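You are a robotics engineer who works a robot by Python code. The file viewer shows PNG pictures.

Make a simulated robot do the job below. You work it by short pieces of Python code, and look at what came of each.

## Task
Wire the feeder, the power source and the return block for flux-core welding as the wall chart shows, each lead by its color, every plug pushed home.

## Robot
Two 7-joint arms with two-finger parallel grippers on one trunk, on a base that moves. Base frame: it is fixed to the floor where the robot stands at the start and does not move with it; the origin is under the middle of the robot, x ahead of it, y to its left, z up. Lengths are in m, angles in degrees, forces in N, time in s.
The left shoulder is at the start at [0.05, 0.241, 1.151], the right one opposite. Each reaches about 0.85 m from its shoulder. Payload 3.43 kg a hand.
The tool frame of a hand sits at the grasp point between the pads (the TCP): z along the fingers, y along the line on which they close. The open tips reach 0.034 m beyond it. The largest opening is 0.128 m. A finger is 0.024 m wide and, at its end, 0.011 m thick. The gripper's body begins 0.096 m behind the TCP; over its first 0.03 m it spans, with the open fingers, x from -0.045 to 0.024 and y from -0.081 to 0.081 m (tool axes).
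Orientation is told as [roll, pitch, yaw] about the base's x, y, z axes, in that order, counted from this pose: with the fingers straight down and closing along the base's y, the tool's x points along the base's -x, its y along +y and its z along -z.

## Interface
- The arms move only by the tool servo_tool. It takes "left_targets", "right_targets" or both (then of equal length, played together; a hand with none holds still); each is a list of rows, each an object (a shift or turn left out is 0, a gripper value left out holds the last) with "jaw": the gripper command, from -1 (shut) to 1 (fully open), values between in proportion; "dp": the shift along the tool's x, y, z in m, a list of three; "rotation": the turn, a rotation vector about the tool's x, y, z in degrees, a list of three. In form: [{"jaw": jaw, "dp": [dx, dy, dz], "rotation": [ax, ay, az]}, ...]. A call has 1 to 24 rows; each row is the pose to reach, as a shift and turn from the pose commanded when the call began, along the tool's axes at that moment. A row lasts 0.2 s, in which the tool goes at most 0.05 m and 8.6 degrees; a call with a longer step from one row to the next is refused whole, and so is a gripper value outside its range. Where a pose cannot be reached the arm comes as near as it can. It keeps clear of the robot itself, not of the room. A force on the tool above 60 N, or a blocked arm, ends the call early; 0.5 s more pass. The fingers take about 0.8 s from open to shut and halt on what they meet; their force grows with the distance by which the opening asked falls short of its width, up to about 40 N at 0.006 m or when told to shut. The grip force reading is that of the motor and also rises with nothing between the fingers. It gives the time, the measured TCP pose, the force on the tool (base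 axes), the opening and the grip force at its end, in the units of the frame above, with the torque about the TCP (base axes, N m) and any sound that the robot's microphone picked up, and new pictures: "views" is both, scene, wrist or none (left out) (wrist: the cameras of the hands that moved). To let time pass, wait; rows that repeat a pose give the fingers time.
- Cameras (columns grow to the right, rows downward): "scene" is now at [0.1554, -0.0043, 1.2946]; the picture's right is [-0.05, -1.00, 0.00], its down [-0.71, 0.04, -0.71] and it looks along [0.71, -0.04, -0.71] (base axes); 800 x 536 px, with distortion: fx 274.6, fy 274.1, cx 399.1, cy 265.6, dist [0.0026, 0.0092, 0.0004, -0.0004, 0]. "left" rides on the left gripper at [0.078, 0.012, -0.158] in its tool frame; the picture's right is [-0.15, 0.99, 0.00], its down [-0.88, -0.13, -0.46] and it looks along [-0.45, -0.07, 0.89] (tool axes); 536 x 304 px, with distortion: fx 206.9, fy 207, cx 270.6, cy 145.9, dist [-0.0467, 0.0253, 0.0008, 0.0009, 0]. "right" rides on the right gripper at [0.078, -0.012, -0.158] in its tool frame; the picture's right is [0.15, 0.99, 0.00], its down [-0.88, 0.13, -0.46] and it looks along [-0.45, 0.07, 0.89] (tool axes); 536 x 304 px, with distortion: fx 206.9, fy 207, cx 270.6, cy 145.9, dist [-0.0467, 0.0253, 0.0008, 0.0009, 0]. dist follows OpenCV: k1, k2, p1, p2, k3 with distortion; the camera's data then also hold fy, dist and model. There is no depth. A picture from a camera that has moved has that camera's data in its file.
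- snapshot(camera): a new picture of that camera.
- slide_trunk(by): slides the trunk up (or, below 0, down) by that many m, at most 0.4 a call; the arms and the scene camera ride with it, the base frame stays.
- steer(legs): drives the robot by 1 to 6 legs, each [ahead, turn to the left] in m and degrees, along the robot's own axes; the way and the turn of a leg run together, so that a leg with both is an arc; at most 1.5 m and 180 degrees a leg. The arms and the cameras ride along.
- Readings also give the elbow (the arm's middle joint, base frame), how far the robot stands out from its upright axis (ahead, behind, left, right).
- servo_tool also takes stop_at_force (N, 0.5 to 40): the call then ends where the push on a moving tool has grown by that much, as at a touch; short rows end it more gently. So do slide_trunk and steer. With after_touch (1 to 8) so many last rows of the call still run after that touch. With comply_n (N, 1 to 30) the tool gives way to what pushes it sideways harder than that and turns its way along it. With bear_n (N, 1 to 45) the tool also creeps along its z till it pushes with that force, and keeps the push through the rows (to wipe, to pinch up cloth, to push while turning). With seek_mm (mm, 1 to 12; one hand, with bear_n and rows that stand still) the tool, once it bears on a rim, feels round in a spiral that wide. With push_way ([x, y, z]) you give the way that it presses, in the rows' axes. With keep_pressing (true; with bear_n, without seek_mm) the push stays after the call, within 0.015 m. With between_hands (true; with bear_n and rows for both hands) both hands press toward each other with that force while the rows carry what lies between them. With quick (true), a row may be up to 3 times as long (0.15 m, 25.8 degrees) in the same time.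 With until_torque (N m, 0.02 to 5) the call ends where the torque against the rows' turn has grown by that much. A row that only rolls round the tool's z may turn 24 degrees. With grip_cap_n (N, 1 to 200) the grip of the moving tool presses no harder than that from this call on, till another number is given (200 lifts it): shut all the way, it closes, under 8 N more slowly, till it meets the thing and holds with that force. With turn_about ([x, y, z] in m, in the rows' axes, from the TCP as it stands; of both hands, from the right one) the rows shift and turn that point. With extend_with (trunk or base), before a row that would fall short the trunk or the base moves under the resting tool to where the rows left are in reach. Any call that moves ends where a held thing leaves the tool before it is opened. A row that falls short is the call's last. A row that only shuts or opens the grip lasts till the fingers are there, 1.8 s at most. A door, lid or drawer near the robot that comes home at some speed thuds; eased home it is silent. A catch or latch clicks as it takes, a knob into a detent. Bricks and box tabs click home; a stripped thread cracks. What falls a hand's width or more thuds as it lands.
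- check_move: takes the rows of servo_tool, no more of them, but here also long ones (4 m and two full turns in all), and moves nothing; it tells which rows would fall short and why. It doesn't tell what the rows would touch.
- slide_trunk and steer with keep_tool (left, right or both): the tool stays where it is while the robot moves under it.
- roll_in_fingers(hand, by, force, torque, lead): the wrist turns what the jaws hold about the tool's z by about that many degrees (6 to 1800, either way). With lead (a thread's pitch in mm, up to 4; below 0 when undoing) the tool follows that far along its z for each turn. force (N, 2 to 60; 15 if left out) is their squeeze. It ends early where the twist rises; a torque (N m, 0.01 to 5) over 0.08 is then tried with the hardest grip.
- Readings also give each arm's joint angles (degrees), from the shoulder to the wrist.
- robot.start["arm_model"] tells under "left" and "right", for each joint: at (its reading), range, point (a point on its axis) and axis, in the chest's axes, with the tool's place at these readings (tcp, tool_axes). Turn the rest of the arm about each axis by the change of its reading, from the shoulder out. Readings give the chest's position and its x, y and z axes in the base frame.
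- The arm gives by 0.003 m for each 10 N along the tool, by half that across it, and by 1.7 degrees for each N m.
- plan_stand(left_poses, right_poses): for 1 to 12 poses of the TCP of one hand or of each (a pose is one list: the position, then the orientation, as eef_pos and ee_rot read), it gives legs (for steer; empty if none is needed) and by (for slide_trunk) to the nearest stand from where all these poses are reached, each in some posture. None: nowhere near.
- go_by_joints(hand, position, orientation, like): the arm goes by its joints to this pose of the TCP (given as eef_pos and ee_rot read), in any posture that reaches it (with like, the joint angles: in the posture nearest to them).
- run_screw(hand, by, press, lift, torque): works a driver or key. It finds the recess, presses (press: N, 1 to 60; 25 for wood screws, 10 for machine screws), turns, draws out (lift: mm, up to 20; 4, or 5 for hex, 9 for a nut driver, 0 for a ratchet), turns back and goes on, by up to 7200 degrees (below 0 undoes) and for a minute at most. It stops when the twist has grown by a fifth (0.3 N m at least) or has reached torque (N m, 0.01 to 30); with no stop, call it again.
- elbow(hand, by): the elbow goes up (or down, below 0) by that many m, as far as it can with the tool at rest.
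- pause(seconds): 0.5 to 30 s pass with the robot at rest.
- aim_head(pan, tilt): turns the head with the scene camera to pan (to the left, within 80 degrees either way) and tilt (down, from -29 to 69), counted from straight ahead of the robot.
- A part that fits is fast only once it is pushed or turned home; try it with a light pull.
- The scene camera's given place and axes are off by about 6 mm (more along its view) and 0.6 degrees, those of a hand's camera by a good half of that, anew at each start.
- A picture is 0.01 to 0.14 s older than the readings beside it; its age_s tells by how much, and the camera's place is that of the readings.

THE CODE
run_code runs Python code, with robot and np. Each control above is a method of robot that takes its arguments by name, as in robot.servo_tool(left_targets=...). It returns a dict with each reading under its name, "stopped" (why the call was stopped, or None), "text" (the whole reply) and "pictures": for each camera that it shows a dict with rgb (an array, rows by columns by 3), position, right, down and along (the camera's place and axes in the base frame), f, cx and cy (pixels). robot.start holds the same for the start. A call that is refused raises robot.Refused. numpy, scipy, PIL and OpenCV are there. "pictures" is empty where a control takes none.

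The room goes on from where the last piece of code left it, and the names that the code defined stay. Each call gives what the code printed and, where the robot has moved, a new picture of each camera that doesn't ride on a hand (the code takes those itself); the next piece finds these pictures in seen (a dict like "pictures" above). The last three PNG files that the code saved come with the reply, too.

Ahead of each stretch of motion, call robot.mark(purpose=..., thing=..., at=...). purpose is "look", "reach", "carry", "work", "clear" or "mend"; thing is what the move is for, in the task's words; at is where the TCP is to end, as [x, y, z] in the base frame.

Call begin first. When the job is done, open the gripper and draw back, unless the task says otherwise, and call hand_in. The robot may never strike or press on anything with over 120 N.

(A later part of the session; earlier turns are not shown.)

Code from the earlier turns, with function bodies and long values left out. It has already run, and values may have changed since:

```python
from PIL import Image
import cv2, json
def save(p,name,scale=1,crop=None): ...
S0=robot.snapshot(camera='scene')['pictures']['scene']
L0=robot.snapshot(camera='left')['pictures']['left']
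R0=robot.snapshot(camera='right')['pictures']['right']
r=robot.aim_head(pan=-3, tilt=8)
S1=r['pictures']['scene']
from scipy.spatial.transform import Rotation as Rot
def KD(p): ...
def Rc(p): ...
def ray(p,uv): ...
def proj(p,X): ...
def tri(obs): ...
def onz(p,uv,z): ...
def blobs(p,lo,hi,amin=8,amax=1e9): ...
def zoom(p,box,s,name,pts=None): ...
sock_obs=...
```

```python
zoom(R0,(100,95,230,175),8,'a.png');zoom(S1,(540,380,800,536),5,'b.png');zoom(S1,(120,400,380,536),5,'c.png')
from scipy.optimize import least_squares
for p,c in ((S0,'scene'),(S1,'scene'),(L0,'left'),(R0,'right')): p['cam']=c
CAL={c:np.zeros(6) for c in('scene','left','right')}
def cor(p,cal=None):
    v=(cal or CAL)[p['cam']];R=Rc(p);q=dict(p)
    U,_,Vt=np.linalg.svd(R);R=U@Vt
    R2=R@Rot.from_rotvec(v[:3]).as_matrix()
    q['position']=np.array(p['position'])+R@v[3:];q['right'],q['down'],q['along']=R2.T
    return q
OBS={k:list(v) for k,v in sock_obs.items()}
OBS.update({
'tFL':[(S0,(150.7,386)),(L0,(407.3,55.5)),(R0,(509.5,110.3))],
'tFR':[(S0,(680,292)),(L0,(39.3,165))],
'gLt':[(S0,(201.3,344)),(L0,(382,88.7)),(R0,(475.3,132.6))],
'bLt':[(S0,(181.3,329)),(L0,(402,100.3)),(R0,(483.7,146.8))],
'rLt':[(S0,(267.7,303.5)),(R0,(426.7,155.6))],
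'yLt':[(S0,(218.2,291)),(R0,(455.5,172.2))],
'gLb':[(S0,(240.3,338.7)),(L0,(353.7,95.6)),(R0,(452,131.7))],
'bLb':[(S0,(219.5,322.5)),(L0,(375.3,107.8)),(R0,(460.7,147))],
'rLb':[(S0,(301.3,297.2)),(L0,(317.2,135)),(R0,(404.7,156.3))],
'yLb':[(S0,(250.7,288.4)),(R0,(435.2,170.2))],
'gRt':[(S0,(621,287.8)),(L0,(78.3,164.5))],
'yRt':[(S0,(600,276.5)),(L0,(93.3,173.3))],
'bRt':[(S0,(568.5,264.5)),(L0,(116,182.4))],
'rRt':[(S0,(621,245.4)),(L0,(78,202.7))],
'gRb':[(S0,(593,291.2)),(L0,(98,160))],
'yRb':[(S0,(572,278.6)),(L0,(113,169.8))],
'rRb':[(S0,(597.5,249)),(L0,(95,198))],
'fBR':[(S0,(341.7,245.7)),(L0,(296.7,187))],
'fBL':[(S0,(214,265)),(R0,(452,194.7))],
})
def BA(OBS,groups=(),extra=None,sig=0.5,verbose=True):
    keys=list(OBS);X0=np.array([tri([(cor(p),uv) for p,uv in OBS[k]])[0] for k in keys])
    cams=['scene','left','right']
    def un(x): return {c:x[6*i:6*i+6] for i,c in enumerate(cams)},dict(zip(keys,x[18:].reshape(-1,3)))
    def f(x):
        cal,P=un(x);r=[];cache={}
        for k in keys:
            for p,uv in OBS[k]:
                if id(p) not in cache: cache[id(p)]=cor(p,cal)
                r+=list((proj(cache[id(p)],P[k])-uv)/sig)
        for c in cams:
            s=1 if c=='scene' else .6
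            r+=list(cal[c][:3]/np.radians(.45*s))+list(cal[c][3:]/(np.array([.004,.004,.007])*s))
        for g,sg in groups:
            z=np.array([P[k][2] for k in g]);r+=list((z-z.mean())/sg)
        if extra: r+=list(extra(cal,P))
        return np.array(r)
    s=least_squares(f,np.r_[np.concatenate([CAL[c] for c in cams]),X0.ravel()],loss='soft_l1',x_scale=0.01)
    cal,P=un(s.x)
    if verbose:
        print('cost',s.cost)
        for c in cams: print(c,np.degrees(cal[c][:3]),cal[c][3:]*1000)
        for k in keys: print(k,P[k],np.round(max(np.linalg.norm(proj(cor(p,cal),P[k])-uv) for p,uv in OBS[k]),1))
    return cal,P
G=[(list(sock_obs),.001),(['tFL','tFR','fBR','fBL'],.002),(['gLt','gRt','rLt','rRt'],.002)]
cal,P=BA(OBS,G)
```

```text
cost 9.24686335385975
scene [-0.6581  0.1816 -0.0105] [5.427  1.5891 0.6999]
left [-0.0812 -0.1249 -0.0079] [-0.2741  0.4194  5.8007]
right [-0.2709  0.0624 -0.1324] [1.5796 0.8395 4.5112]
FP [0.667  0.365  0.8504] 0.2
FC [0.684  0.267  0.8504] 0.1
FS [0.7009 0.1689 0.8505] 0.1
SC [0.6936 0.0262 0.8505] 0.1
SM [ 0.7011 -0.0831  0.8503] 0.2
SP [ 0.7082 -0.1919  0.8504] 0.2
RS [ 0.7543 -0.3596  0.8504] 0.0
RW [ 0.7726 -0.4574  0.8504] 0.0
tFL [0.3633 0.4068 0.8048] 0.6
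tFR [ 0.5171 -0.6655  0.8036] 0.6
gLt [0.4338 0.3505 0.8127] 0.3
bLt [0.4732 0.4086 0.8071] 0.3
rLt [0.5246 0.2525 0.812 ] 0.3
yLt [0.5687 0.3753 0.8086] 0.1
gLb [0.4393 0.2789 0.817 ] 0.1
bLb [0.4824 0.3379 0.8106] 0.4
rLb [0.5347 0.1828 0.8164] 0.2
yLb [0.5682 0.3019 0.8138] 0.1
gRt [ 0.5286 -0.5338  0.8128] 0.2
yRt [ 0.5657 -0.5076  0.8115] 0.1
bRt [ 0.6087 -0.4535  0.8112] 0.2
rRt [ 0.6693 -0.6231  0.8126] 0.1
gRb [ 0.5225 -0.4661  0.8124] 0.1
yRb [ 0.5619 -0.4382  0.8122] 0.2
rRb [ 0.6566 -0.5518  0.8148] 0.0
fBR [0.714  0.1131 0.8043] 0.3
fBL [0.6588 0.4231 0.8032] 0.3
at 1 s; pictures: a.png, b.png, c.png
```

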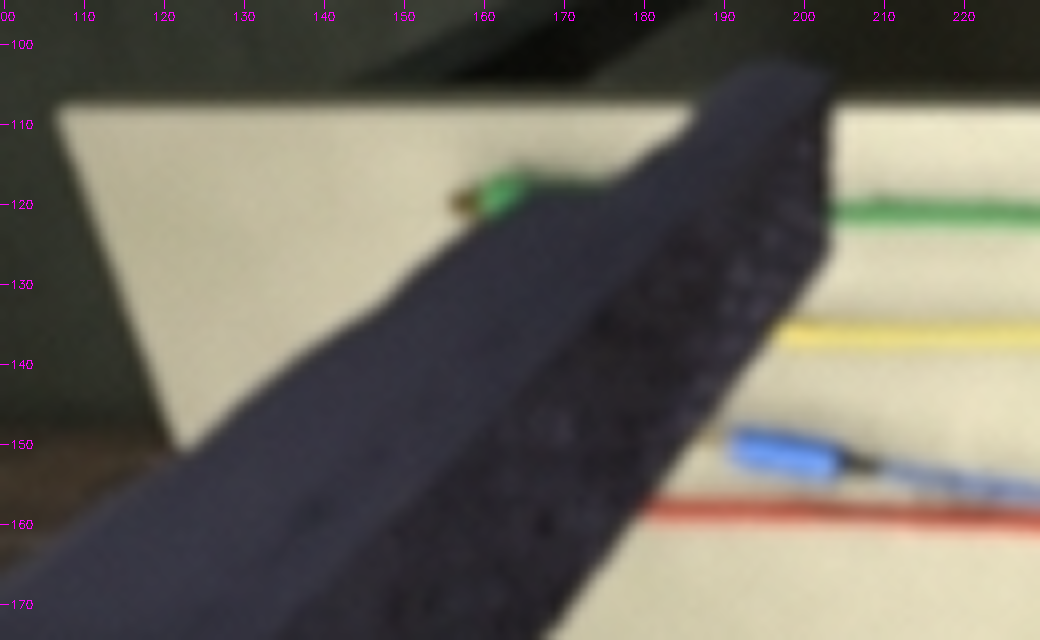

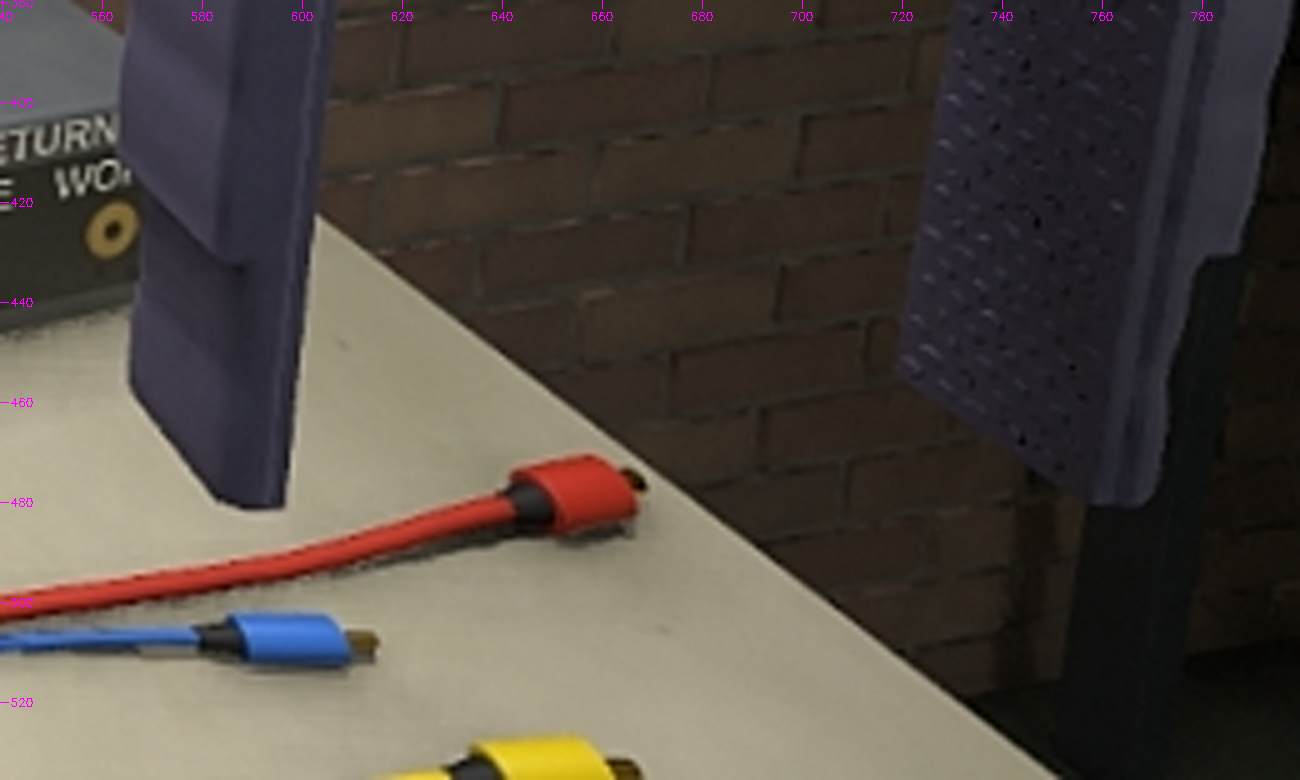

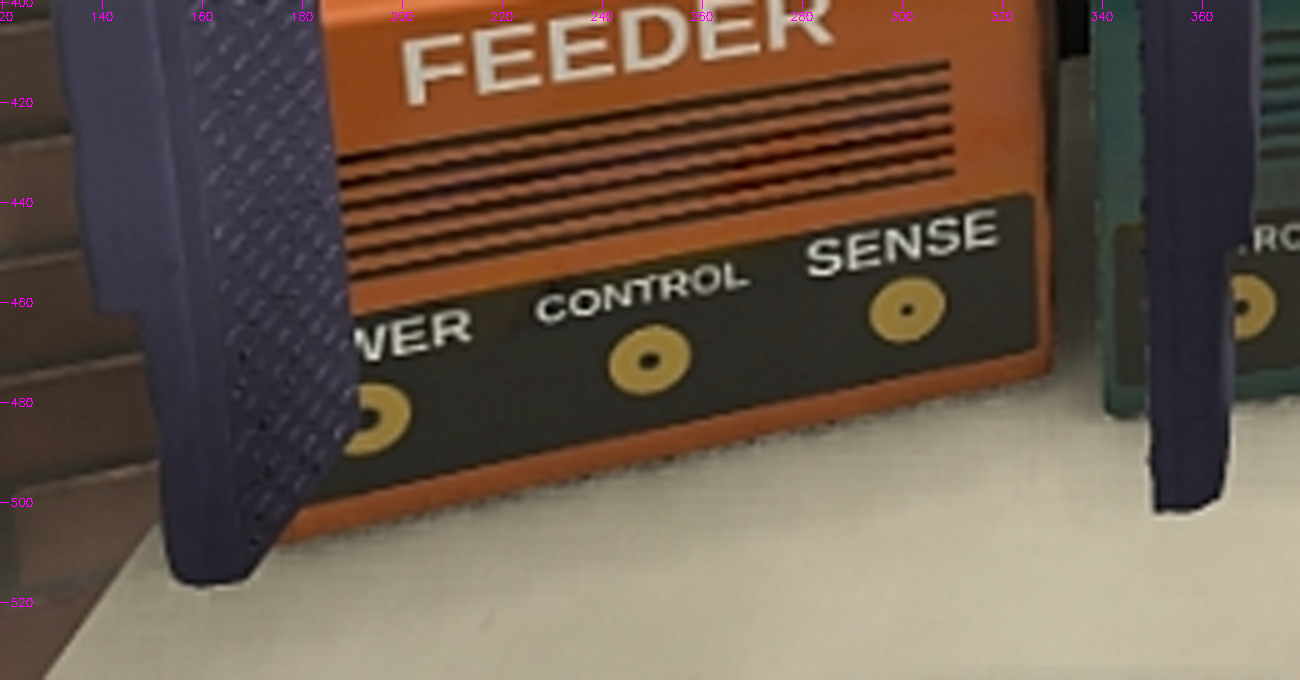

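```python
OBS['tFR'].append((R0,(106.3,107.3)));OBS['gRt'].append((R0,(156.5,119.8)))
OBS['bRb']=[(S0,(540.3,264.7)),(R0,(209.5,152.7)),(S1,(579,507))]
OBS['bRt'].append((S1,(614.5,508.7)));OBS['FP'].append((S1,(193,483.3)))
cal,P=BA(OBS,G,verbose=False);CAL=cal
for k in P: print(k,P[k],end='; ')
RB=np.diag([-1.,1,-1])
def Rm(rpy): return Rot.from_euler('xyz',rpy,degrees=True).as_matrix()@RB
def rpy(R): return Rot.from_matrix(R@RB).as_euler('xyz',degrees=True)
def dirv(yaw): return np.array([np.cos(np.radians(yaw)),np.sin(np.radians(yaw)),0])
def yawof(v): return np.degrees(np.arctan2(v[1],v[0]))
TILT=25
def gpose(k):
    t,b=P[k+'t'],P[k+'b'];y=yawof(t-b);R=Rm([0,-TILT,y]);c=(t+b)/2
    return list(c-R@[0,0,.03])+[0,-TILT,y]
SY={'F':yawof(P['FP']-P['FS'])-90,'S':yawof(P['SC']-P['SP'])-90,'R':yawof(P['RS']-P['RW'])-90}
print(SY)
def spose(k,back=0.021):
    y=SY[k[0]];R=Rm([0,-TILT,y]);c=P[k]-dirv(y)*back
    return list(c-R@[0,0,.03])+[0,-TILT,y]
fl=lambda L:[[float(x) for x in p] for p in L]
Lp=fl([gpose(k) for k in('yL','rL','bL','gL')]+[spose(k) for k in('FC','FP','FS','SP')])
Rp=fl([gpose(k) for k in('yR','rR','bR','gR')]+[spose(k) for k in('SC','SM','RS','RW')])
print(np.array(Lp));print(np.array(Rp))
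print(robot.plan_stand(left_poses=Lp,right_poses=Rp))
print(robot.plan_stand(left_poses=Lp[:7],right_poses=Rp))
print(robot.plan_stand(left_poses=Lp[:7]))
```

```text
FP [0.6633 0.3627 0.8538]; FC [0.6807 0.2658 0.8537]; FS [0.6975 0.1683 0.8538]; SC [0.6901 0.0264 0.8538]; SM [ 0.6976 -0.082   0.8537]; SP [ 0.7046 -0.19    0.8538]; RS [ 0.7504 -0.3566  0.8537]; RW [ 0.7685 -0.4537  0.8537]; tFL [0.3625 0.4055 0.8072]; tFR [ 0.5151 -0.6625  0.8055]; gLt [0.4323 0.3488 0.816 ]; bLt [0.4716 0.4069 0.81  ]; rLt [0.5223 0.2512 0.8154]; yLt [0.5661 0.3734 0.812 ]; gLb [0.4383 0.2783 0.8191]; bLb [0.4809 0.3367 0.8132]; rLb [0.5331 0.1823 0.8188]; yLb [0.566  0.3007 0.8167]; gRt [ 0.5248 -0.5271  0.8178]; yRt [ 0.5625 -0.5032  0.8151]; bRt [ 0.6023 -0.4468  0.8168]; rRt [ 0.6649 -0.6174  0.8165]; gRb [ 0.5197 -0.4621  0.8159]; yRb [ 0.5589 -0.4345  0.8157]; rRb [ 0.6526 -0.547   0.8185]; fBR [0.7114 0.1129 0.8068]; fBL [0.6562 0.4216 0.806 ]; bRb [ 0.6106 -0.3838  0.8114]; {'F': np.float64(9.952547037741027), 'S': np.float64(3.809177314747899), 'R': np.float64(10.548275571673358)}
[[  0.566    0.3244   0.8415   0.     -25.      89.8715]
 [  0.5297   0.2042   0.8443   0.     -25.      98.8741]
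 [  0.4779   0.3592   0.8388   0.     -25.      97.6089]
 [  0.4363   0.3009   0.8447   0.     -25.      94.8206]
 [  0.6475   0.2599   0.8809   0.     -25.       9.9525]
 [  0.6302   0.3568   0.881    0.     -25.       9.9525]
 [  0.6643   0.1624   0.881    0.     -25.       9.9525]
 [  0.6709  -0.1922   0.881    0.     -25.       3.8092]]
[[  0.56    -0.4562   0.8426   0.     -25.     -87.0033]
 [  0.6566  -0.5697   0.8447   0.     -25.     -80.0678]
 [  0.6081  -0.4027   0.8413   0.     -25.     -97.4719]
 [  0.5212  -0.482    0.844    0.     -25.     -85.5159]
 [  0.6565   0.0242   0.8809   0.     -25.       3.8092]
 [  0.664   -0.0843   0.8809   0.     -25.       3.8092]
 [  0.7173  -0.3628   0.8809   0.     -25.      10.5483]
 [  0.7354  -0.4599   0.8809   0.     -25.      10.5483]]
{'stopped': None, 'text': 'legs: [[0.0, -26.6], [0.1677, 0.0], [0.0, 26.6]]\nby: 0.0', 'legs': [[0.0, -26.6], [0.1677, 0.0], [0.0, 26.6]], 'by': 0.0, 'pictures': {}}
{'stopped': None, 'text': 'legs: [[0.0, -26.6], [0.1677, 0.0], [0.0, 26.6]]\nby: 0.0', 'legs': [[0.0, -26.6], [0.1677, 0.0], [0.0, 26.6]], 'by': 0.0, 'pictures': {}}
{'stopped': None, 'text': 'legs: [[0.075, 0.0]]\nby: 0.0', 'legs': [[0.075, 0.0]], 'by': 0.0, 'pictures': {}}
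at 1 s; pictures: scene
```

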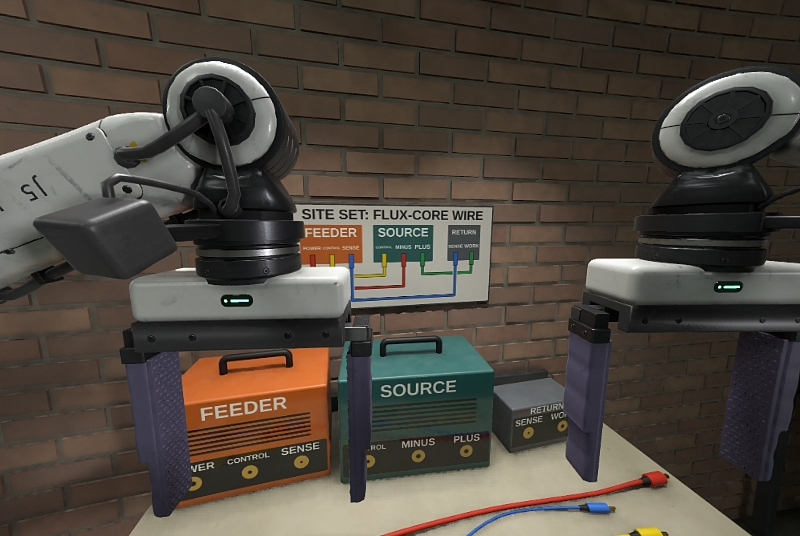

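```python
AM=robot.start['arm_model']
def fk(h,q,full=False):
    m=AM[h];R=np.eye(3);t=np.zeros(3);pts=[];ax=[]
    for a,p,w,qi in zip(m['at'],m['point'],m['axis'],q):
        p=np.array(p);w=np.array(w);w=w/np.linalg.norm(w)
        pts.append(R@p+t);ax.append(R@w)
        Ri=Rot.from_rotvec(w*np.radians(qi-a)).as_matrix()
        t=R@(p-Ri@p)+t;R=R@Ri
    T=R@np.array(m['tcp'])+t;RT=R@np.array(m['tool_axes']).T
    return (T,RT,pts,ax) if full else (T,RT)
def ik(h,pos,R,q0,chest,n=60):
    q=np.array(q0,float);rg=np.array(AM[h]['range']);mid=rg.mean(1);hw=(rg[:,1]-rg[:,0])/2
    for i in range(n):
        T,RT,pts,ax=fk(h,q,True)
        e=np.r_[pos-chest-T,0.3*Rot.from_matrix(R@RT.T).as_rotvec()]
        J=np.array([np.r_[np.cross(a,T-p),0.3*a] for p,a in zip(pts,ax)]).T
        Ji=J.T@np.linalg.inv(J@J.T+1e-5*np.eye(6))
        dq=Ji@e+(np.eye(7)-Ji@J)@(-0.05*((q-mid)/hw)**5)*(i<n-4)
        dq*=min(1,0.2/np.abs(dq).max())
        q=np.clip(q+np.degrees(dq),rg[:,0],rg[:,1])
    return q,np.linalg.norm(e),pts[3]+chest
for cx,cz in((0.14,1.151),(0.14,1.09)):
  ch=np.array([cx,0,cz]);print(ch)
  for h,PP in(('left',Lp),('right',Rp)):
    q=AM[h]['at']
    for i in(0,4,1,5,2,6,3,7):
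        p=PP[i];q,e,el=ik(h,np.array(p[:3]),Rm(p[3:]),q,ch);print(h,i,np.round(q),round(e,4),el)
print('cart wheels',onz(cor(S0),(222,530),0),onz(cor(S0),(192,405),0),'own wheels',onz(cor(S0),(340,533),.1),onz(cor(S0),(452,525),.1))
print('legs',onz(cor(S0),(300,453),0),onz(cor(S0),(532,402),0))
print('cart corner',tri([(cor(S0),(70,312)),(cor(L0),(457,103))]))
for nm,a,b in(('feedTR',(331,172),(329,384)),('srcTR',(497,157),(494,372)),('srcTL',(339,166),(337,381)),('retTL',(506,197),(511,411))):
    print(nm,tri([(cor(S0),a),(cor(S1),b)]))
```

```text
[0.14  0.    1.151]
left 0 [  91.   49. -109.  109. -108.   95.  -28.] 0.0 [0.4071 0.4633 1.1466]
left 4 [  92.   55. -103.  115. -118.   71. -104.] 0.0 [0.3818 0.4855 1.1536]
left 1 [  92.   30. -109.  108.  -96.   97.   -3.] 0.0 [0.4675 0.3807 1.1521]
left 5 [  94.   72. -105.  115. -116.   65. -119.] 0.0 [0.3061 0.5293 1.1537]
left 2 [  85.   64. -106.  125. -111.   99.  -19.] 0.0 [0.3443 0.5102 1.1334]
left 6 [  92.   38. -103.  108. -117.   75.  -94.] 0.0 [0.4476 0.4147 1.1564]
left 3 [  88.   55. -110.  134. -108.  101.   -4.] 0.0 [0.3825 0.4846 1.1387]
left 7 [  85.  -23.  -97.   43. -114.   78. -101.] 0.0632 [0.4665 0.1018 1.1263]
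right 0 [-53. 130.  20. 107.  82. -63. 137.] 0.0 [ 0.3652 -0.4743  1.2581]
right 4 [-66. 147.  64. 104.  72. -63.  97.] 0.2462 [ 0.44   -0.395   1.2526]
right 1 [-64. 132.  22.  73.  96. -54. 101.] 0.0 [ 0.3907 -0.4656  1.2276]
right 5 [-66. 147.  57. 106.  73. -56.  86.] 0.1089 [ 0.4403 -0.396   1.2505]
right 2 [-64. 142.  31.  94.  94. -68. 144.] 0.0 [ 0.4218 -0.4256  1.2447]
right 6 [-57. 131.  29.  91. 104. -33.  21.] 0.0 [ 0.3774 -0.4678  1.251 ]
right 3 [-45. 121.  12. 114.  75. -65. 136.] 0.0 [ 0.3203 -0.5036  1.2541]
right 7 [-62. 126.  31.  75. 122. -37.  -8.] 0.0 [ 0.3668 -0.4854  1.2259]
[0.14 0.   1.09]
left 0 [ 100.   50. -109.  111. -100.   99.  -30.] 0.0 [0.4008 0.4671 1.1221]
left 4 [ 101.   56. -102.  116. -110.   76. -107.] 0.0 [0.3766 0.4876 1.1205]
left 1 [ 103.   30. -111.  110.  -86.   98.   -4.] 0.0 [0.4617 0.3815 1.1444]
left 5 [ 103.   72. -104.  116. -108.   73. -123.] 0.0 [0.3003 0.5308 1.1098]
left 2 [  99.   65. -108.  128. -102.  104.  -20.] 0.0 [0.3381 0.5137 1.1061]
left 6 [ 101.   38. -102.  109. -109.   79.  -96.] 0.0 [0.4426 0.4168 1.1328]
left 3 [ 103.   56. -112.  137.  -95.  102.   -5.] 0.0 [0.3769 0.4867 1.126 ]
left 7 [  94.  -23.  -96.   44. -106.   81. -102.] 0.0559 [0.467  0.1018 1.1075]
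right 0 [-43. 128.  20. 110.  87. -70. 132.] 0.0 [ 0.3368 -0.4809  1.2222]
right 4 [-66. 147.  71. 102.  79. -69.  91.] 0.2157 [ 0.4396 -0.3943  1.1938]
right 1 [-57. 128.  27.  76.  93. -64.  98.] 0.0 [ 0.3661 -0.4792  1.1839]
right 5 [-66. 147.  65. 106.  79. -64.  80.] 0.07 [ 0.44   -0.3949  1.192 ]
right 2 [-57. 139.  34.  96.  96. -76. 140.] 0.0 [ 0.3995 -0.4378  1.2082]
right 6 [-51. 128.  34.  92. 106. -43.  18.] 0.0 [ 0.356  -0.4781  1.2032]
right 3 [-31. 120.  10. 117.  81. -72. 129.] 0.0 [ 0.2893 -0.5079  1.2145]
right 7 [-55. 125.  33.  76. 119. -46.  -6.] 0.0 [ 0.3502 -0.4903  1.1836]
cart wheels [0.2085 0.5794 0.    ] [0.6128 0.8696 0.    ] own wheels [0.1738 0.1699 0.1   ] [ 0.1726 -0.1792  0.1   ]
legs [0.4071 0.3649 0.    ] [ 0.5442 -0.6215  0.    ]
cart corner (array([0.4276, 0.4377, 0.9543]), [array([18.5, -7.1]), array([10., -8.])])
feedTR (array([0.7519, 0.1145, 0.9953]), [array([-0.3,  0. ]), array([ 0.3, -0. ])])
srcTR (array([ 0.679 , -0.2329,  1.0549]), [array([0.4, 0. ]), array([-0.4, -0. ])])
srcTL (array([0.6958, 0.0853, 1.0358]), [array([-0.7, -0. ]), array([ 0.7, -0. ])])
retTL (array([ 0.6973, -0.2848,  0.9519]), [array([-0.3, -0. ]), array([0.4, 0.1])])
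at 1 s; pictures: none, as the robot has not moved
```

```python
ch=np.array([0.14,0,1.151])
for q0 in([90,45,-100,100,-90,90,-100],[90,45,-100,100,90,-90,80],[90,45,100,100,90,-90,80],[90,45,100,100,100,90,20]):
    q=q0;print(q0)
    for i in(1,5,0,4,2,6,3,7):
        p=Rp[i];q,e,el=ik('right',np.array(p[:3]),Rm(p[3:]),q,ch,100);print(i,np.round(q),round(e,4),el)
for z in(.8,.9,1.0,1.1): print(z,onz(cor(S0),(10,226),z),onz(cor(L0),(522,30),z),onz(cor(S0),(0,405),z))
for z in(.1,.2): print(z,onz(cor(S0),(196,490),z),onz(cor(S0),(160,365),z))
```

```text
[90, 45, -100, 100, -90, 90, -100]
1 [  83.   62.  -98.   73. -115.   78.  -83.] 0.0 [ 0.3494 -0.5069  1.1298]
5 [  91.   28. -101.  104. -117.   73. -102.] 0.0 [ 0.4721 -0.3712  1.152 ]
0 [  83.   69.  -99.  107. -117.   91.  -52.] 0.0 [ 0.317  -0.5241  1.1328]
4 [  93.    9. -103.   92. -113.   74.  -95.] 0.0 [ 0.4992 -0.2699  1.161 ]
2 [  89.   53. -106.   94. -108.   92.  -39.] 0.0 [ 0.3917 -0.4773  1.1428]
6 [  87.   63.  -97.   91. -100.   58. -158.] 0.0 [ 0.3503 -0.5071  1.1416]
3 [  77.   79.  -93.  114. -120.   90.  -55.] 0.0 [ 0.2687 -0.541   1.1314]
7 [  82.   64.  -88.   75.  -92.   58. -172.] 0.0431 [ 0.3406 -0.512   1.1297]
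[90, 45, -100, 100, 90, -90, 80]
1 [ 78.  63. -90.  73.  62. -80.  96.] 0.0 [ 0.3469 -0.5073  1.1189]
5 [ 83.  29. -91. 104.  58. -79.  74.] 0.0 [ 0.4679 -0.375   1.1143]
0 [ 73.  69. -87. 107.  60. -94. 127.] 0.0 [ 0.3121 -0.5245  1.1145]
4 [ 84.  10. -93.  92.  59. -82.  81.] 0.0 [ 0.4967 -0.2763  1.1163]
2 [ 79.  54. -92.  94.  66. -98. 138.] 0.0 [ 0.3846 -0.4803  1.1131]
6 [ 78.  63. -84.  91.  76. -62.  21.] 0.0 [ 0.3474 -0.5072  1.1198]
3 [ 67.  78. -82. 114.  59. -92. 124.] 0.0 [ 0.2659 -0.541   1.1217]
7 [ 72.  64. -73.  75.  83. -63.  -1.] 0.0 [ 0.3386 -0.5105  1.1079]
[90, 45, 100, 100, 90, -90, 80]
1 [117.  15. 147.  74. 164. -29.  68.] 0.1059 [ 0.4625 -0.3331  1.2686]
5 [144. -23. 147. 134. 131.  26.  96.] 0.4349 [ 0.3731 -0.1299  1.376 ]
0 [126.  -2. 147. 109. 162. -15.  93.] 0.104 [ 0.4495 -0.2394  1.3218]
4 [154. -23. 147. 144. 164.  30.  86.] 0.6525 [ 0.3308 -0.1299  1.4046]
2 [124.  -9. 147.  97. 164. -32. 103.] 0.1674 [ 0.4545 -0.205   1.3099]
6 [143.  23. 147. 105. 164. -13. -17.] 0.3118 [ 0.3727 -0.3701  1.3667]
3 [128.   3. 147. 115. 142.  -8. 106.] 0.0753 [ 0.4423 -0.2665  1.3306]
7 [101.  -4. 118.  75.  98.  63.  94.] 0.0 [ 0.4964 -0.2351  1.2021]
[90, 45, 100, 100, 100, 90, 20]
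1 [ 81.  -9.  93.  73.  90.  59. 172.] 0.135 [ 0.4949 -0.211   1.0994]
5 [143. -23. 147. 133. 128.  26.  97.] 0.4241 [ 0.377  -0.1299  1.3728]
0 [126.  -2. 147. 109. 162. -15.  93.] 0.1041 [ 0.4495 -0.2394  1.3218]
4 [154. -23. 147. 144. 164.  30.  86.] 0.6525 [ 0.3308 -0.1299  1.4046]
2 [124.  -9. 147.  97. 164. -32. 103.] 0.1674 [ 0.4545 -0.205   1.3099]
6 [143.  23. 147. 105. 164. -13. -17.] 0.3118 [ 0.3727 -0.3701  1.3667]
3 [128.   3. 147. 115. 142.  -8. 106.] 0.0753 [ 0.4423 -0.2665  1.3306]
7 [101.  -4. 118.  75.  98.  63.  94.] 0.0 [ 0.4964 -0.2351  1.2021]
0.8 [0.8475 1.0411 0.8   ] [0.3506 0.6508 0.8   ] [0.3535 0.6265 0.8   ]
0.9 [0.7069 0.828  0.9   ] [0.3388 0.5457 0.9   ] [0.3131 0.4975 0.9   ]
1.0 [0.5663 0.6148 1.    ] [0.3271 0.4406 1.    ] [0.2727 0.3685 1.    ]
1.1 [0.4257 0.4017 1.1   ] [0.3154 0.3355 1.1   ] [0.2323 0.2395 1.1   ]
0.1 [0.3064 0.6594 0.1   ] [0.7567 1.0212 0.1   ]
0.2 [0.2937 0.6033 0.2   ] [0.7062 0.9348 0.2   ]
at 1 s; pictures: none, as the robot has not moved
```

```python
ST={}
def upd(r,show=None):
    ST.update({k:v for k,v in r.items() if k not in('pictures',)})
    if show:
        h=show;print('t',r['clock'],'stop',r['stopped'],'|',r[h+'_eef_pos'],r[h+'_ee_rot'],'F',r[h+'_ft_force'],'w',r[h+'_width'],r[h+'_gripper_force'],'q',r[h+'_joint angles'])
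        known=('clock','left_eef','left_ee_','left_ft_force:','left_moment','left_width','left_gripper','left_joint','left_elbow','right_eef','right_ee_','right_ft_force:','right_moment','right_width','right_gripper','right_joint','right_elbow','trunk travel','robot x','stands out','chest ','head pan')
        for l in r['text'].split('\n'):
            if not l.startswith(known): print('   >',l)
    return r
robot.mark(purpose="reach", thing="leads on the bench", at=[0.503,0.082,1.178])
r=upd(robot.steer(legs=[[0.14,0]]),'left');print(r['robot x, y, heading'])
S2=r['pictures']['scene'];S2['cam']='scene'
robot.mark(purpose="look", thing="leads and sockets", at=list(r['left_eef_pos']))
r=upd(robot.aim_head(pan=-8,tilt=56),'right')
def snap(c):
    p=robot.snapshot(camera=c)['pictures'][c];p['cam']=c;return p
S3=snap('scene');L1=snap('left');R1=snap('right')
save(L1,'l.png',2);save(R1,'r.png',2);save(S2,'s.png',1.5)
```

```text
t 3.1 stop None | [0.5054, 0.0811, 1.1785] [0.1, 0.1, -0.1] F [0.0, 0.1, 0.9] w 0.128 0.2 q [114.5, 23.0, -70.0, 95.5, -62.0, 115.2, -97.0]
[0.1405, -0.0014, -0.2]
t 4.6 stop None | [0.5069, -0.2451, 1.1831] [0.0, 0.1, 0.1] F [0.5, -0.7, 0.8] w 0.1281 0.1 q [-20.4, 137.0, 50.2, 102.1, 137.0, -96.8, 44.3]
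at 5 s; pictures: scene, l.png, r.png, s.png
```

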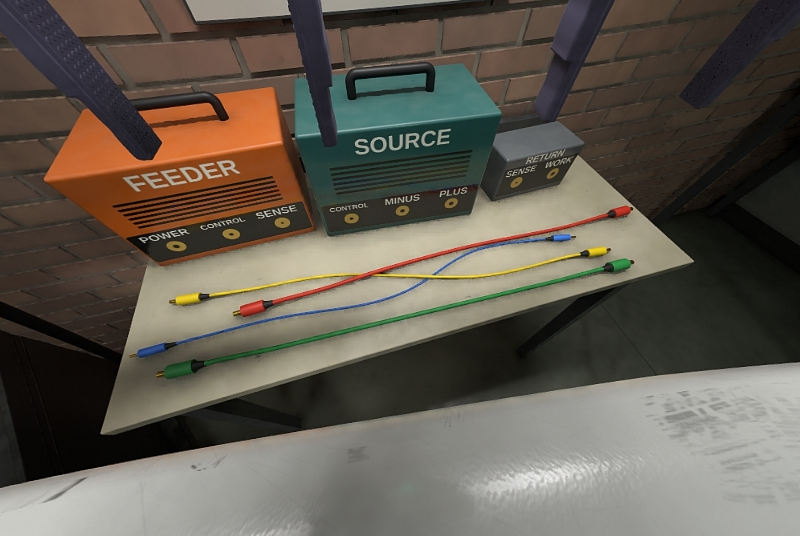

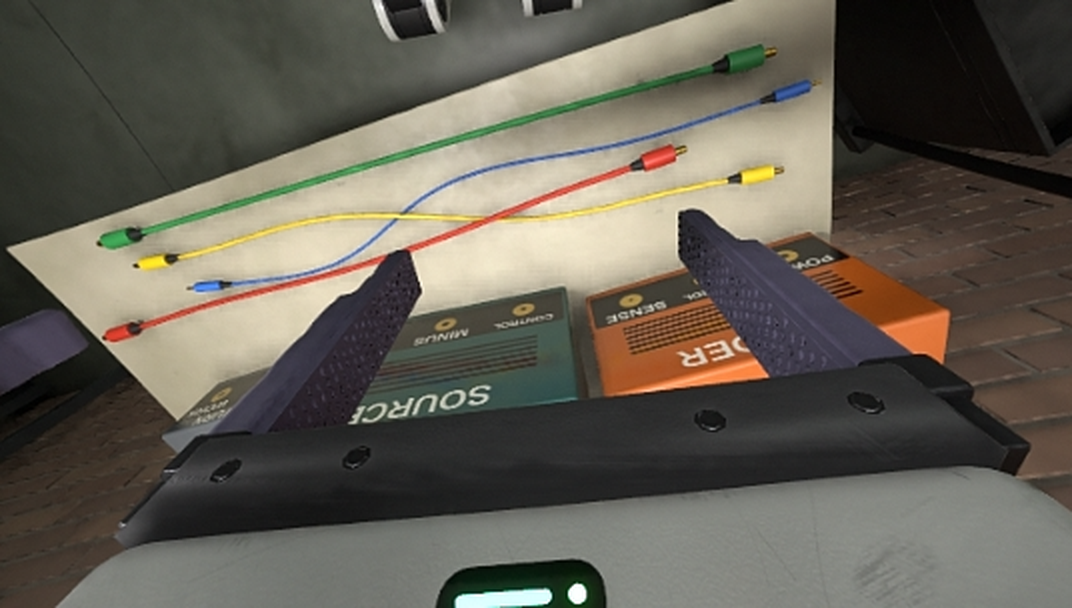

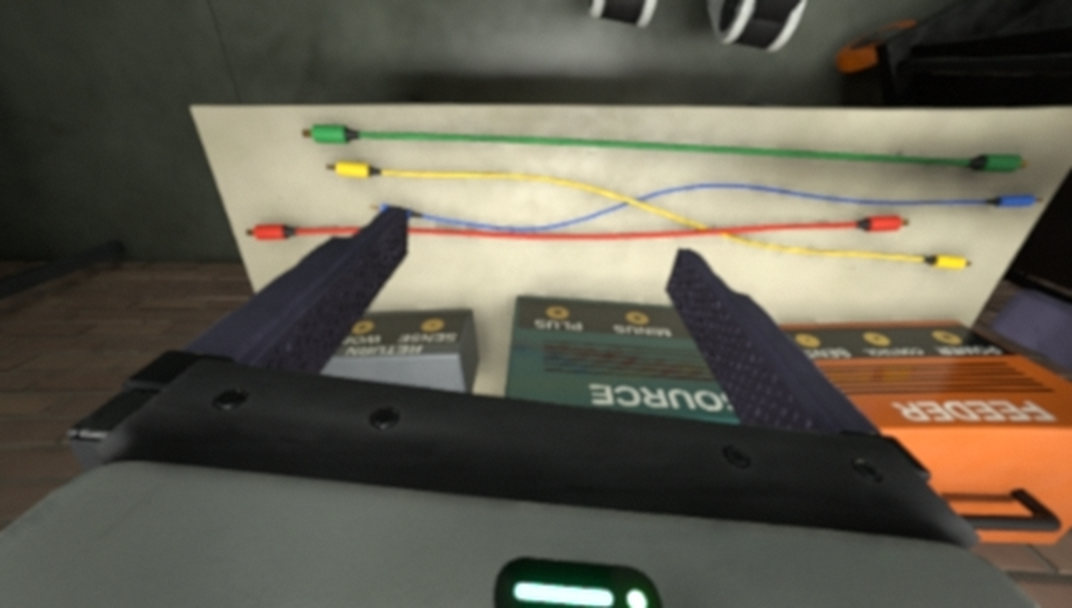

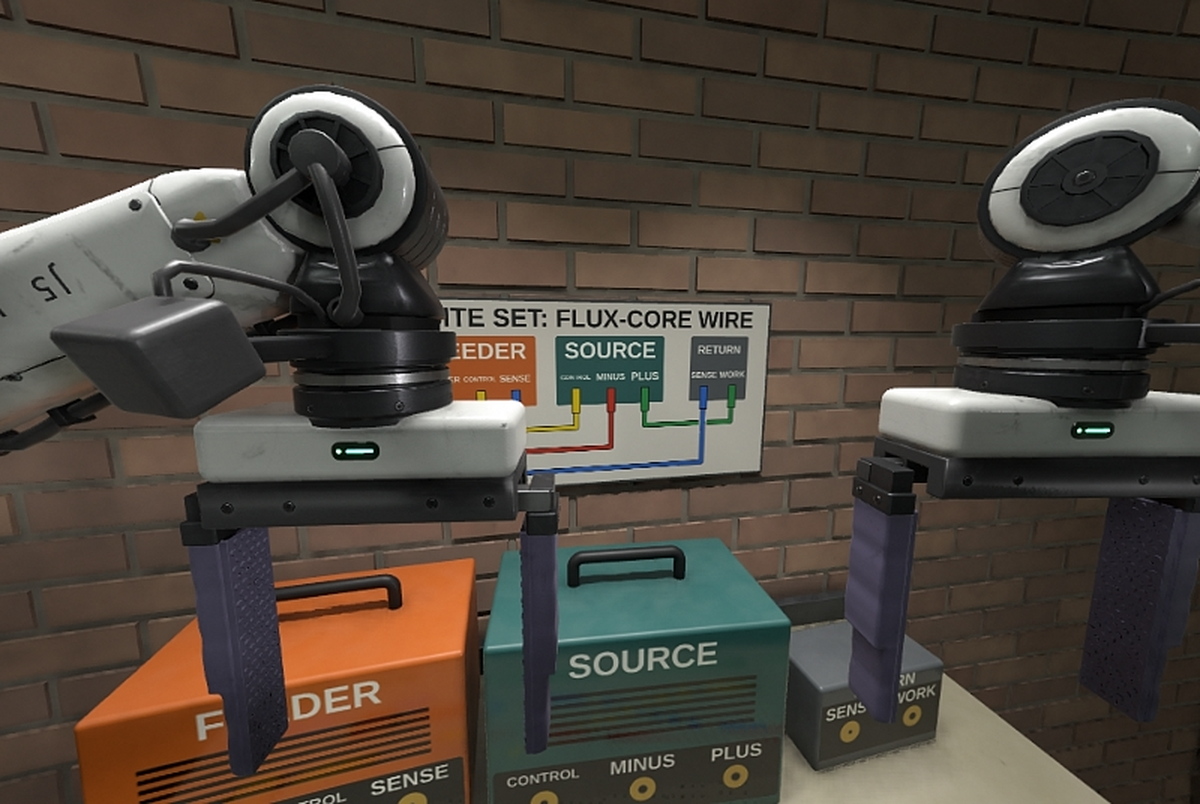

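```python
def sockc(p,k,X=None,rad=0.016):
    # centre of the brass ring near its predicted place (perspective-corrected)
    q=cor(p);X=P[k] if X is None else X;n=dirv(SY[k[0]]);u=np.array([-n[1],n[0],0]);w=np.array([0,0,1.])
    g=np.linspace(-.032,.032,129);A,B=np.meshgrid(g,g)
    uv=proj(q,X+A.reshape(-1,1)*(-u)+B.reshape(-1,1)*(-w)).reshape(129,129,2).astype(np.float32)
    im=cv2.remap(p['rgb'],uv[...,0],uv[...,1],cv2.INTER_LINEAR)
    f=im.astype(float);s=(f[...,0]+f[...,1])/2
    h=cv2.cvtColor(im,cv2.COLOR_RGB2HSV)
    ok=(h[...,0]>13)&(h[...,0]<32)&(h[...,1]>55)
    core=ok&(h[...,1]>95)&(h[...,2]>85)&(A**2+B**2<.022**2)
    if core.sum()<200: return None,im
    hi=np.percentile(s[core],70);lo=np.percentile(s[(A**2+B**2>.02**2)],35)
    m=(ok&(s>(hi+lo)/2)).astype(np.uint8)
    cs,_=cv2.findContours(m,cv2.RETR_EXTERNAL,cv2.CHAIN_APPROX_NONE)
    cs=[c for c in cs if np.linalg.norm(c[:,0].mean(0)-64)<30 and len(c)>60]
    if not cs: return None,im
    c=max(cs,key=cv2.contourArea)[:,0].astype(float)
    s_=least_squares(lambda x:np.linalg.norm(c-x[:2],axis=1)-x[2],[*c.mean(0),30],loss='cauchy',f_scale=1.5)
    x=s_.x;res=np.abs(s_.fun)
    im=im.copy();cv2.circle(im,(int(round(x[0])),int(round(x[1]))),int(round(x[2])),(0,255,255),1)
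    Xc=X-(x[0]-64)*.0005*u-(x[1]-64)*.0005*w
    return dict(uv=proj(q,Xc),r=x[2]*.0005,good=(res<3).mean(),off=(Xc-X)*1000),im
SK=list(sock_obs)
for k in SK: OBS[k]=[]
def addsock(p,keys=None,name=None):
    ims=[]
    for k in keys or SK:
        q=cor(p);uv=proj(q,P[k]);H,W=p['rgb'].shape[:2]
        if (P[k]-q['position'])@q['along']<.05 or not(8<uv[0]<W-8 and 8<uv[1]<H-8): ims.append(np.zeros((129,129,3),np.uint8));continue
        d,im=sockc(p,k);im=im.copy()
        if d and d['good']>.93 and .0135<d['r']<.0175:
            OBS[k].append((p,tuple(d['uv'])));cv2.putText(im,'%s %.1f'%(k,d['r']*1000),(2,12),0,.4,(0,255,0),1)
        ims.append(im)
    im=np.hstack(ims)
    if name: Image.fromarray(im).save(name)
    return im
Image.fromarray(np.vstack([addsock(p) for p in(S0,S1,S2,S3,L0,L1,R0,R1)])).save('a.png')
def cmask(p,c):
    h=cv2.cvtColor(p['rgb'],cv2.COLOR_RGB2HSV);H=h[...,0].astype(int);S=h[...,1];V=h[...,2]
    m={'r':((H<6)|(H>172))&(S>120),'y':(H>20)&(H<34)&(S>130)&(V>110),'b':(H>100)&(H<118)&(S>100)&(V>80),'g':(H>52)&(H<80)&(S>90)}[c]
    return (m&(V>45)).astype(np.uint8)
pts=lambda p:proj(cor(p),np.array([P[k] for k in P]))
zoom(L1,(300,10,430,110),9,'b.png',pts(L1));zoom(R1,(90,45,220,130),9,'c.png',pts(R1));
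```

```text
at 5 s; pictures: a.png, b.png, c.png
```

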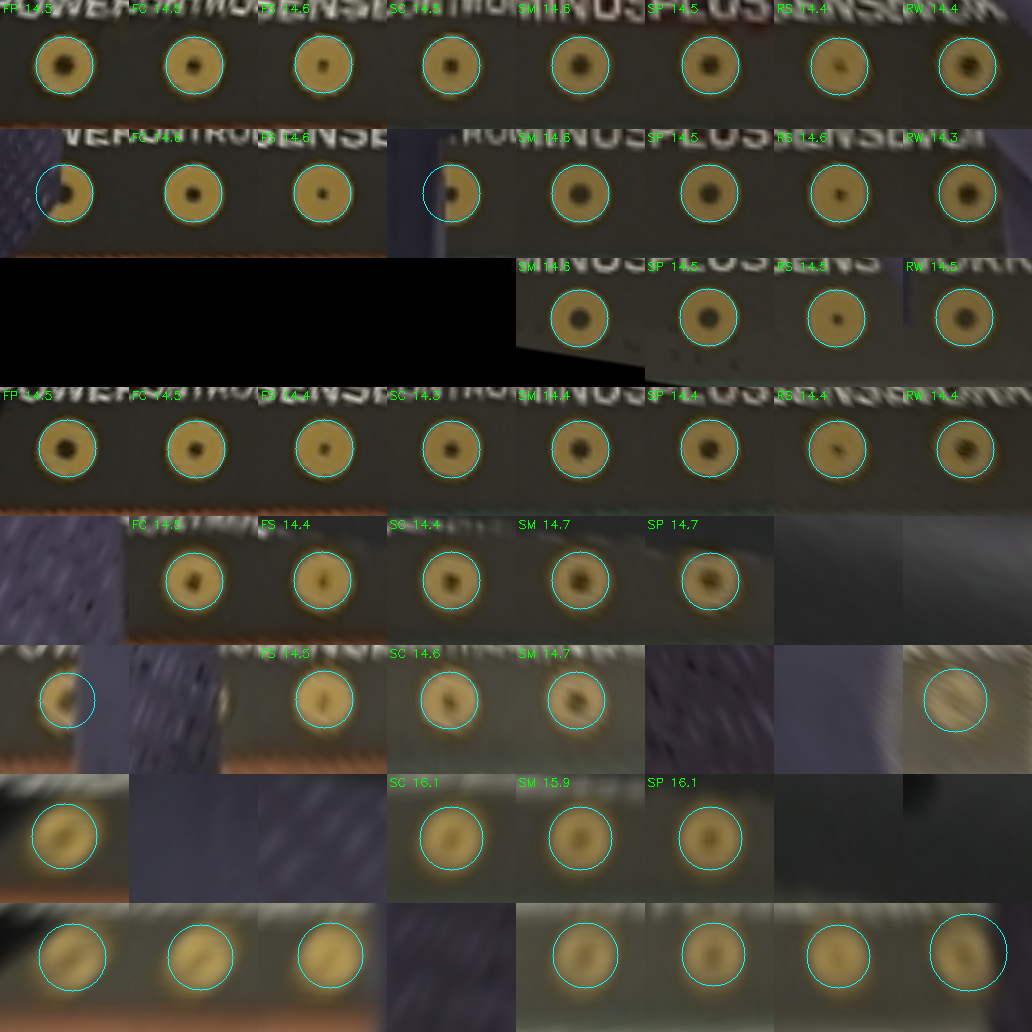

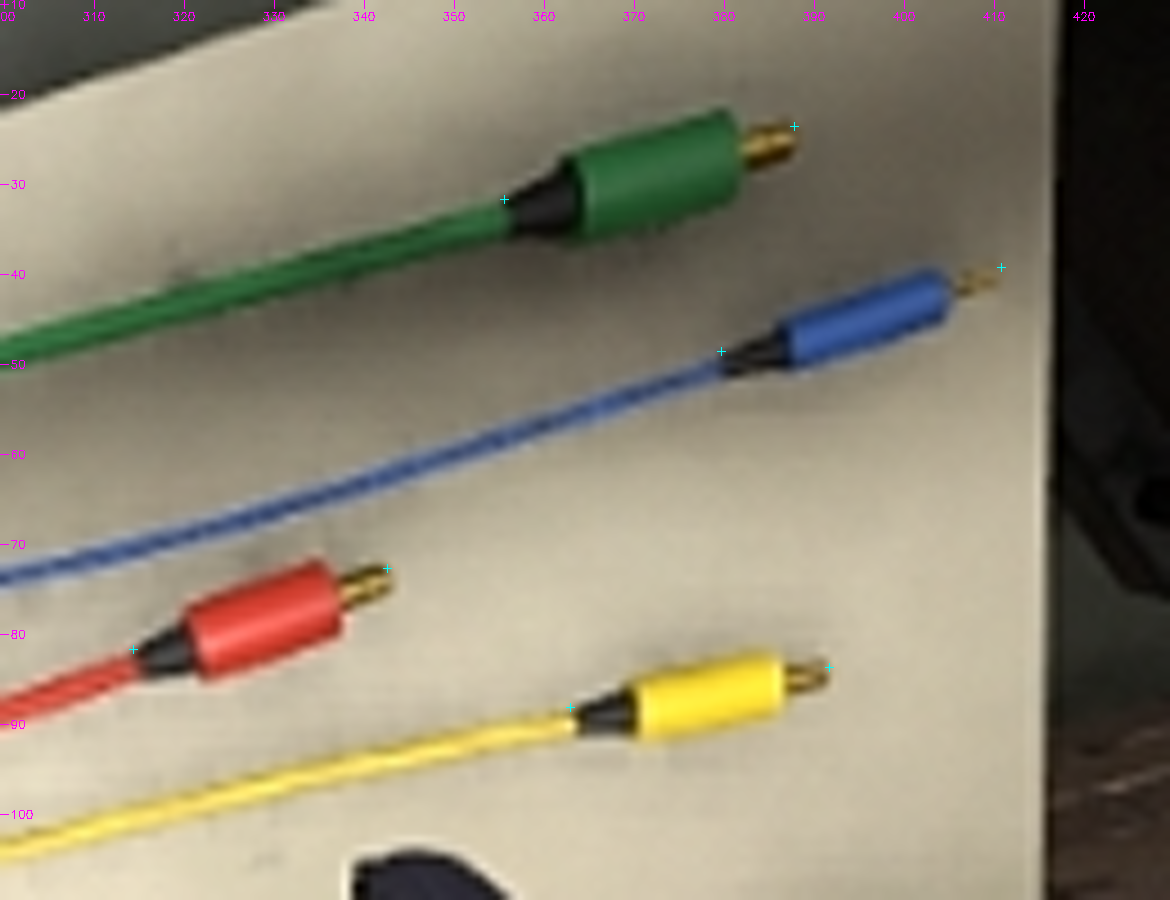

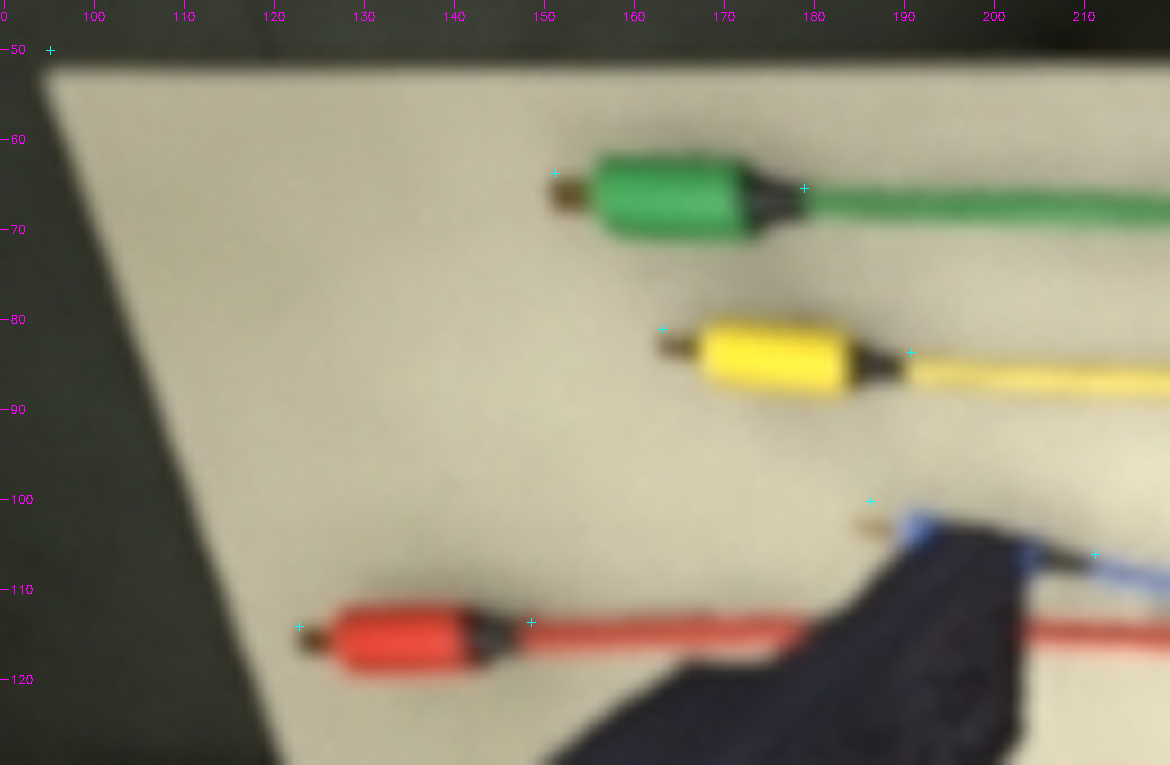

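```python
add={'gLt':(L1,(388,25)),'gLb':(L1,(356,33.7)),'bLt':(L1,(410.3,40.4)),'bLb':(L1,(379.7,50.3)),'rLt':(L1,(343.2,73.8)),'rLb':(L1,(314.7,83.4)),'yLt':(L1,(391.6,84.6)),'yLb':(L1,(363.3,89.6)),
'gRt':(R1,(150.9,66)),'gRb':(R1,(179.3,67.2)),'yRt':(R1,(162.6,83)),'yRb':(R1,(190.2,85.5)),'rRt':(R1,(122.6,115.7)),'rRb':(R1,(147.5,115.2)),'bRt':(R1,(184.8,102.8)),'bRb':(R1,(211,107.3)),'tFR':(R1,(94,52))}
for k,o in add.items(): OBS[k].append(o)
for k in('FP','FC','FS','SM','SP','RS'): OBS[k].append((R1,tuple(sockc(R1,k)[0]['uv'])))
OBS['FP'].append((R0,tuple(sockc(R0,'FP')[0]['uv'])))
CAL,P=BA(OBS,G)
from scipy.interpolate import PchipInterpolator, CubicSpline
def cur(h): return np.array(ST[h+'_eef_pos'],float),np.array(ST[h+'_ee_rot'],float)
JAW={'left':1.,'right':1.}
def jw(w): return float(np.clip(w/0.064-1,-1,1))
def torows(h,poses,jaws=None):
    p0,o0=cur(h);R0_=Rm(o0);rows=[]
    for i,x in enumerate(poses):
        row={'dp':[float(v) for v in R0_.T@(np.array(x[:3])-p0)],'rotation':[float(v) for v in Rot.from_matrix(R0_.T@Rm(x[3:])).as_rotvec(degrees=True)]}
        if jaws is not None and jaws[i] is not None: row['jaw']=float(jaws[i])
        rows.append(row)
    return rows
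def path(h,wps,v=0.04,w=7.5,n=None,start=None):
    W=np.array([np.r_[cur(h)] if start is None else start]+[np.array(x,float) for x in wps])
    def cost(A): return np.maximum(np.linalg.norm(np.diff(A[:,:3],axis=0),axis=1)/v,np.linalg.norm(np.diff(A[:,3:],axis=0),axis=1)/w)
    s=np.r_[0,np.cumsum(cost(W)+1e-6)];D=PchipInterpolator(s,W)(np.linspace(0,s[-1],400))
    s=np.r_[0,np.cumsum(cost(D)+1e-9)]
    n=n or int(np.ceil(s[-1]+1.2))
    sp=np.ones(n);
    if n>=3: sp[0]=.55;sp[-1]=.4
    if n>=5: sp[-2]=.85
    t=np.cumsum(sp)/sp.sum()*s[-1]
    return np.array([np.interp(t,s,D[:,j]) for j in range(6)]).T
def move(h,wps,width=None,jat=0,v=0.04,w=7.5,n=None,check=False,**kw):
    ps=path(h,wps,v,w,n);jaws=None
    if width is not None: jaws=[jw(width) if i>=jat else None for i in range(len(ps))]
    rows=torows(h,ps,jaws)
    if check: print(len(rows),robot.check_move(**{h+'_targets':rows})['text']);return
    return upd(robot.servo_tool(**{h+'_targets':rows},**kw),h)
TZ=np.mean([P[k][2] for k in('tFL','tFR','fBR','fBL')]);print('TZ',TZ)
SY={'F':yawof(P['FP']-P['FS'])-90,'S':yawof(P['SC']-P['SP'])-90,'R':yawof(P['RS']-P['RW'])-90};print(SY)
g=np.array(gpose('yL'));print(g)
pre=g+[0,0,.05,0,0,0]
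move('left',[[0.535,0.27,1.02,0,-20,70],pre],check=True)
```

```text
cost 22.555091258623406
scene [-0.5693  0.1414 -0.0039] [3.8525 2.6336 1.377 ]
left [-0.1653  0.0038  0.0042] [1.4716 0.7641 6.4183]
right [-0.5157  0.1585 -0.2068] [0.4146 0.4527 8.3231]
FP [0.6721 0.3706 0.8458] 0.3
FC [0.6894 0.2714 0.8459] 0.4
FS [0.707  0.1724 0.8458] 0.4
SC [0.6992 0.0286 0.8456] 0.1
SM [ 0.7067 -0.0817  0.8456] 0.2
SP [ 0.7141 -0.1919  0.8457] 0.2
RS [ 0.7606 -0.3612  0.8456] 0.2
RW [ 0.7789 -0.4596  0.8458] 0.2
tFL [0.3666 0.4146 0.7969] 0.4
tFR [ 0.5226 -0.6739  0.7951] 0.9
gLt [0.4375 0.3567 0.8062] 0.4
bLt [0.477  0.4149 0.801 ] 0.6
rLt [0.5293 0.2578 0.8058] 0.5
yLt [0.5734 0.3814 0.8028] 0.1
gLb [0.4443 0.2855 0.8086] 0.3
bLb [0.4876 0.3447 0.803 ] 0.5
rLb [0.5407 0.1874 0.809 ] 0.4
yLb [0.5746 0.3088 0.8063] 0.2
gRt [ 0.5324 -0.5351  0.8078] 0.9
yRt [ 0.5713 -0.5113  0.805 ] 0.1
bRt [ 0.6156 -0.4575  0.8027] 0.9
rRt [ 0.6755 -0.6274  0.8066] 0.2
gRb [ 0.526  -0.4665  0.8084] 0.4
yRb [ 0.5677 -0.4414  0.8055] 0.1
rRb [ 0.6645 -0.5584  0.8066] 0.3
fBR [0.7227 0.1167 0.7966] 0.4
fBL [0.6662 0.4316 0.7958] 0.2
bRb [ 0.6185 -0.3881  0.8031] 0.6
TZ 0.7961154403893589
{'F': np.float64(9.989670299062936), 'S': np.float64(3.877485869203454), 'R': np.float64(10.529759398503955)}
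[  0.5742   0.3324   0.8317   0.     -25.      90.9425]
15 every row is in reach
at 5 s; pictures: scene
```

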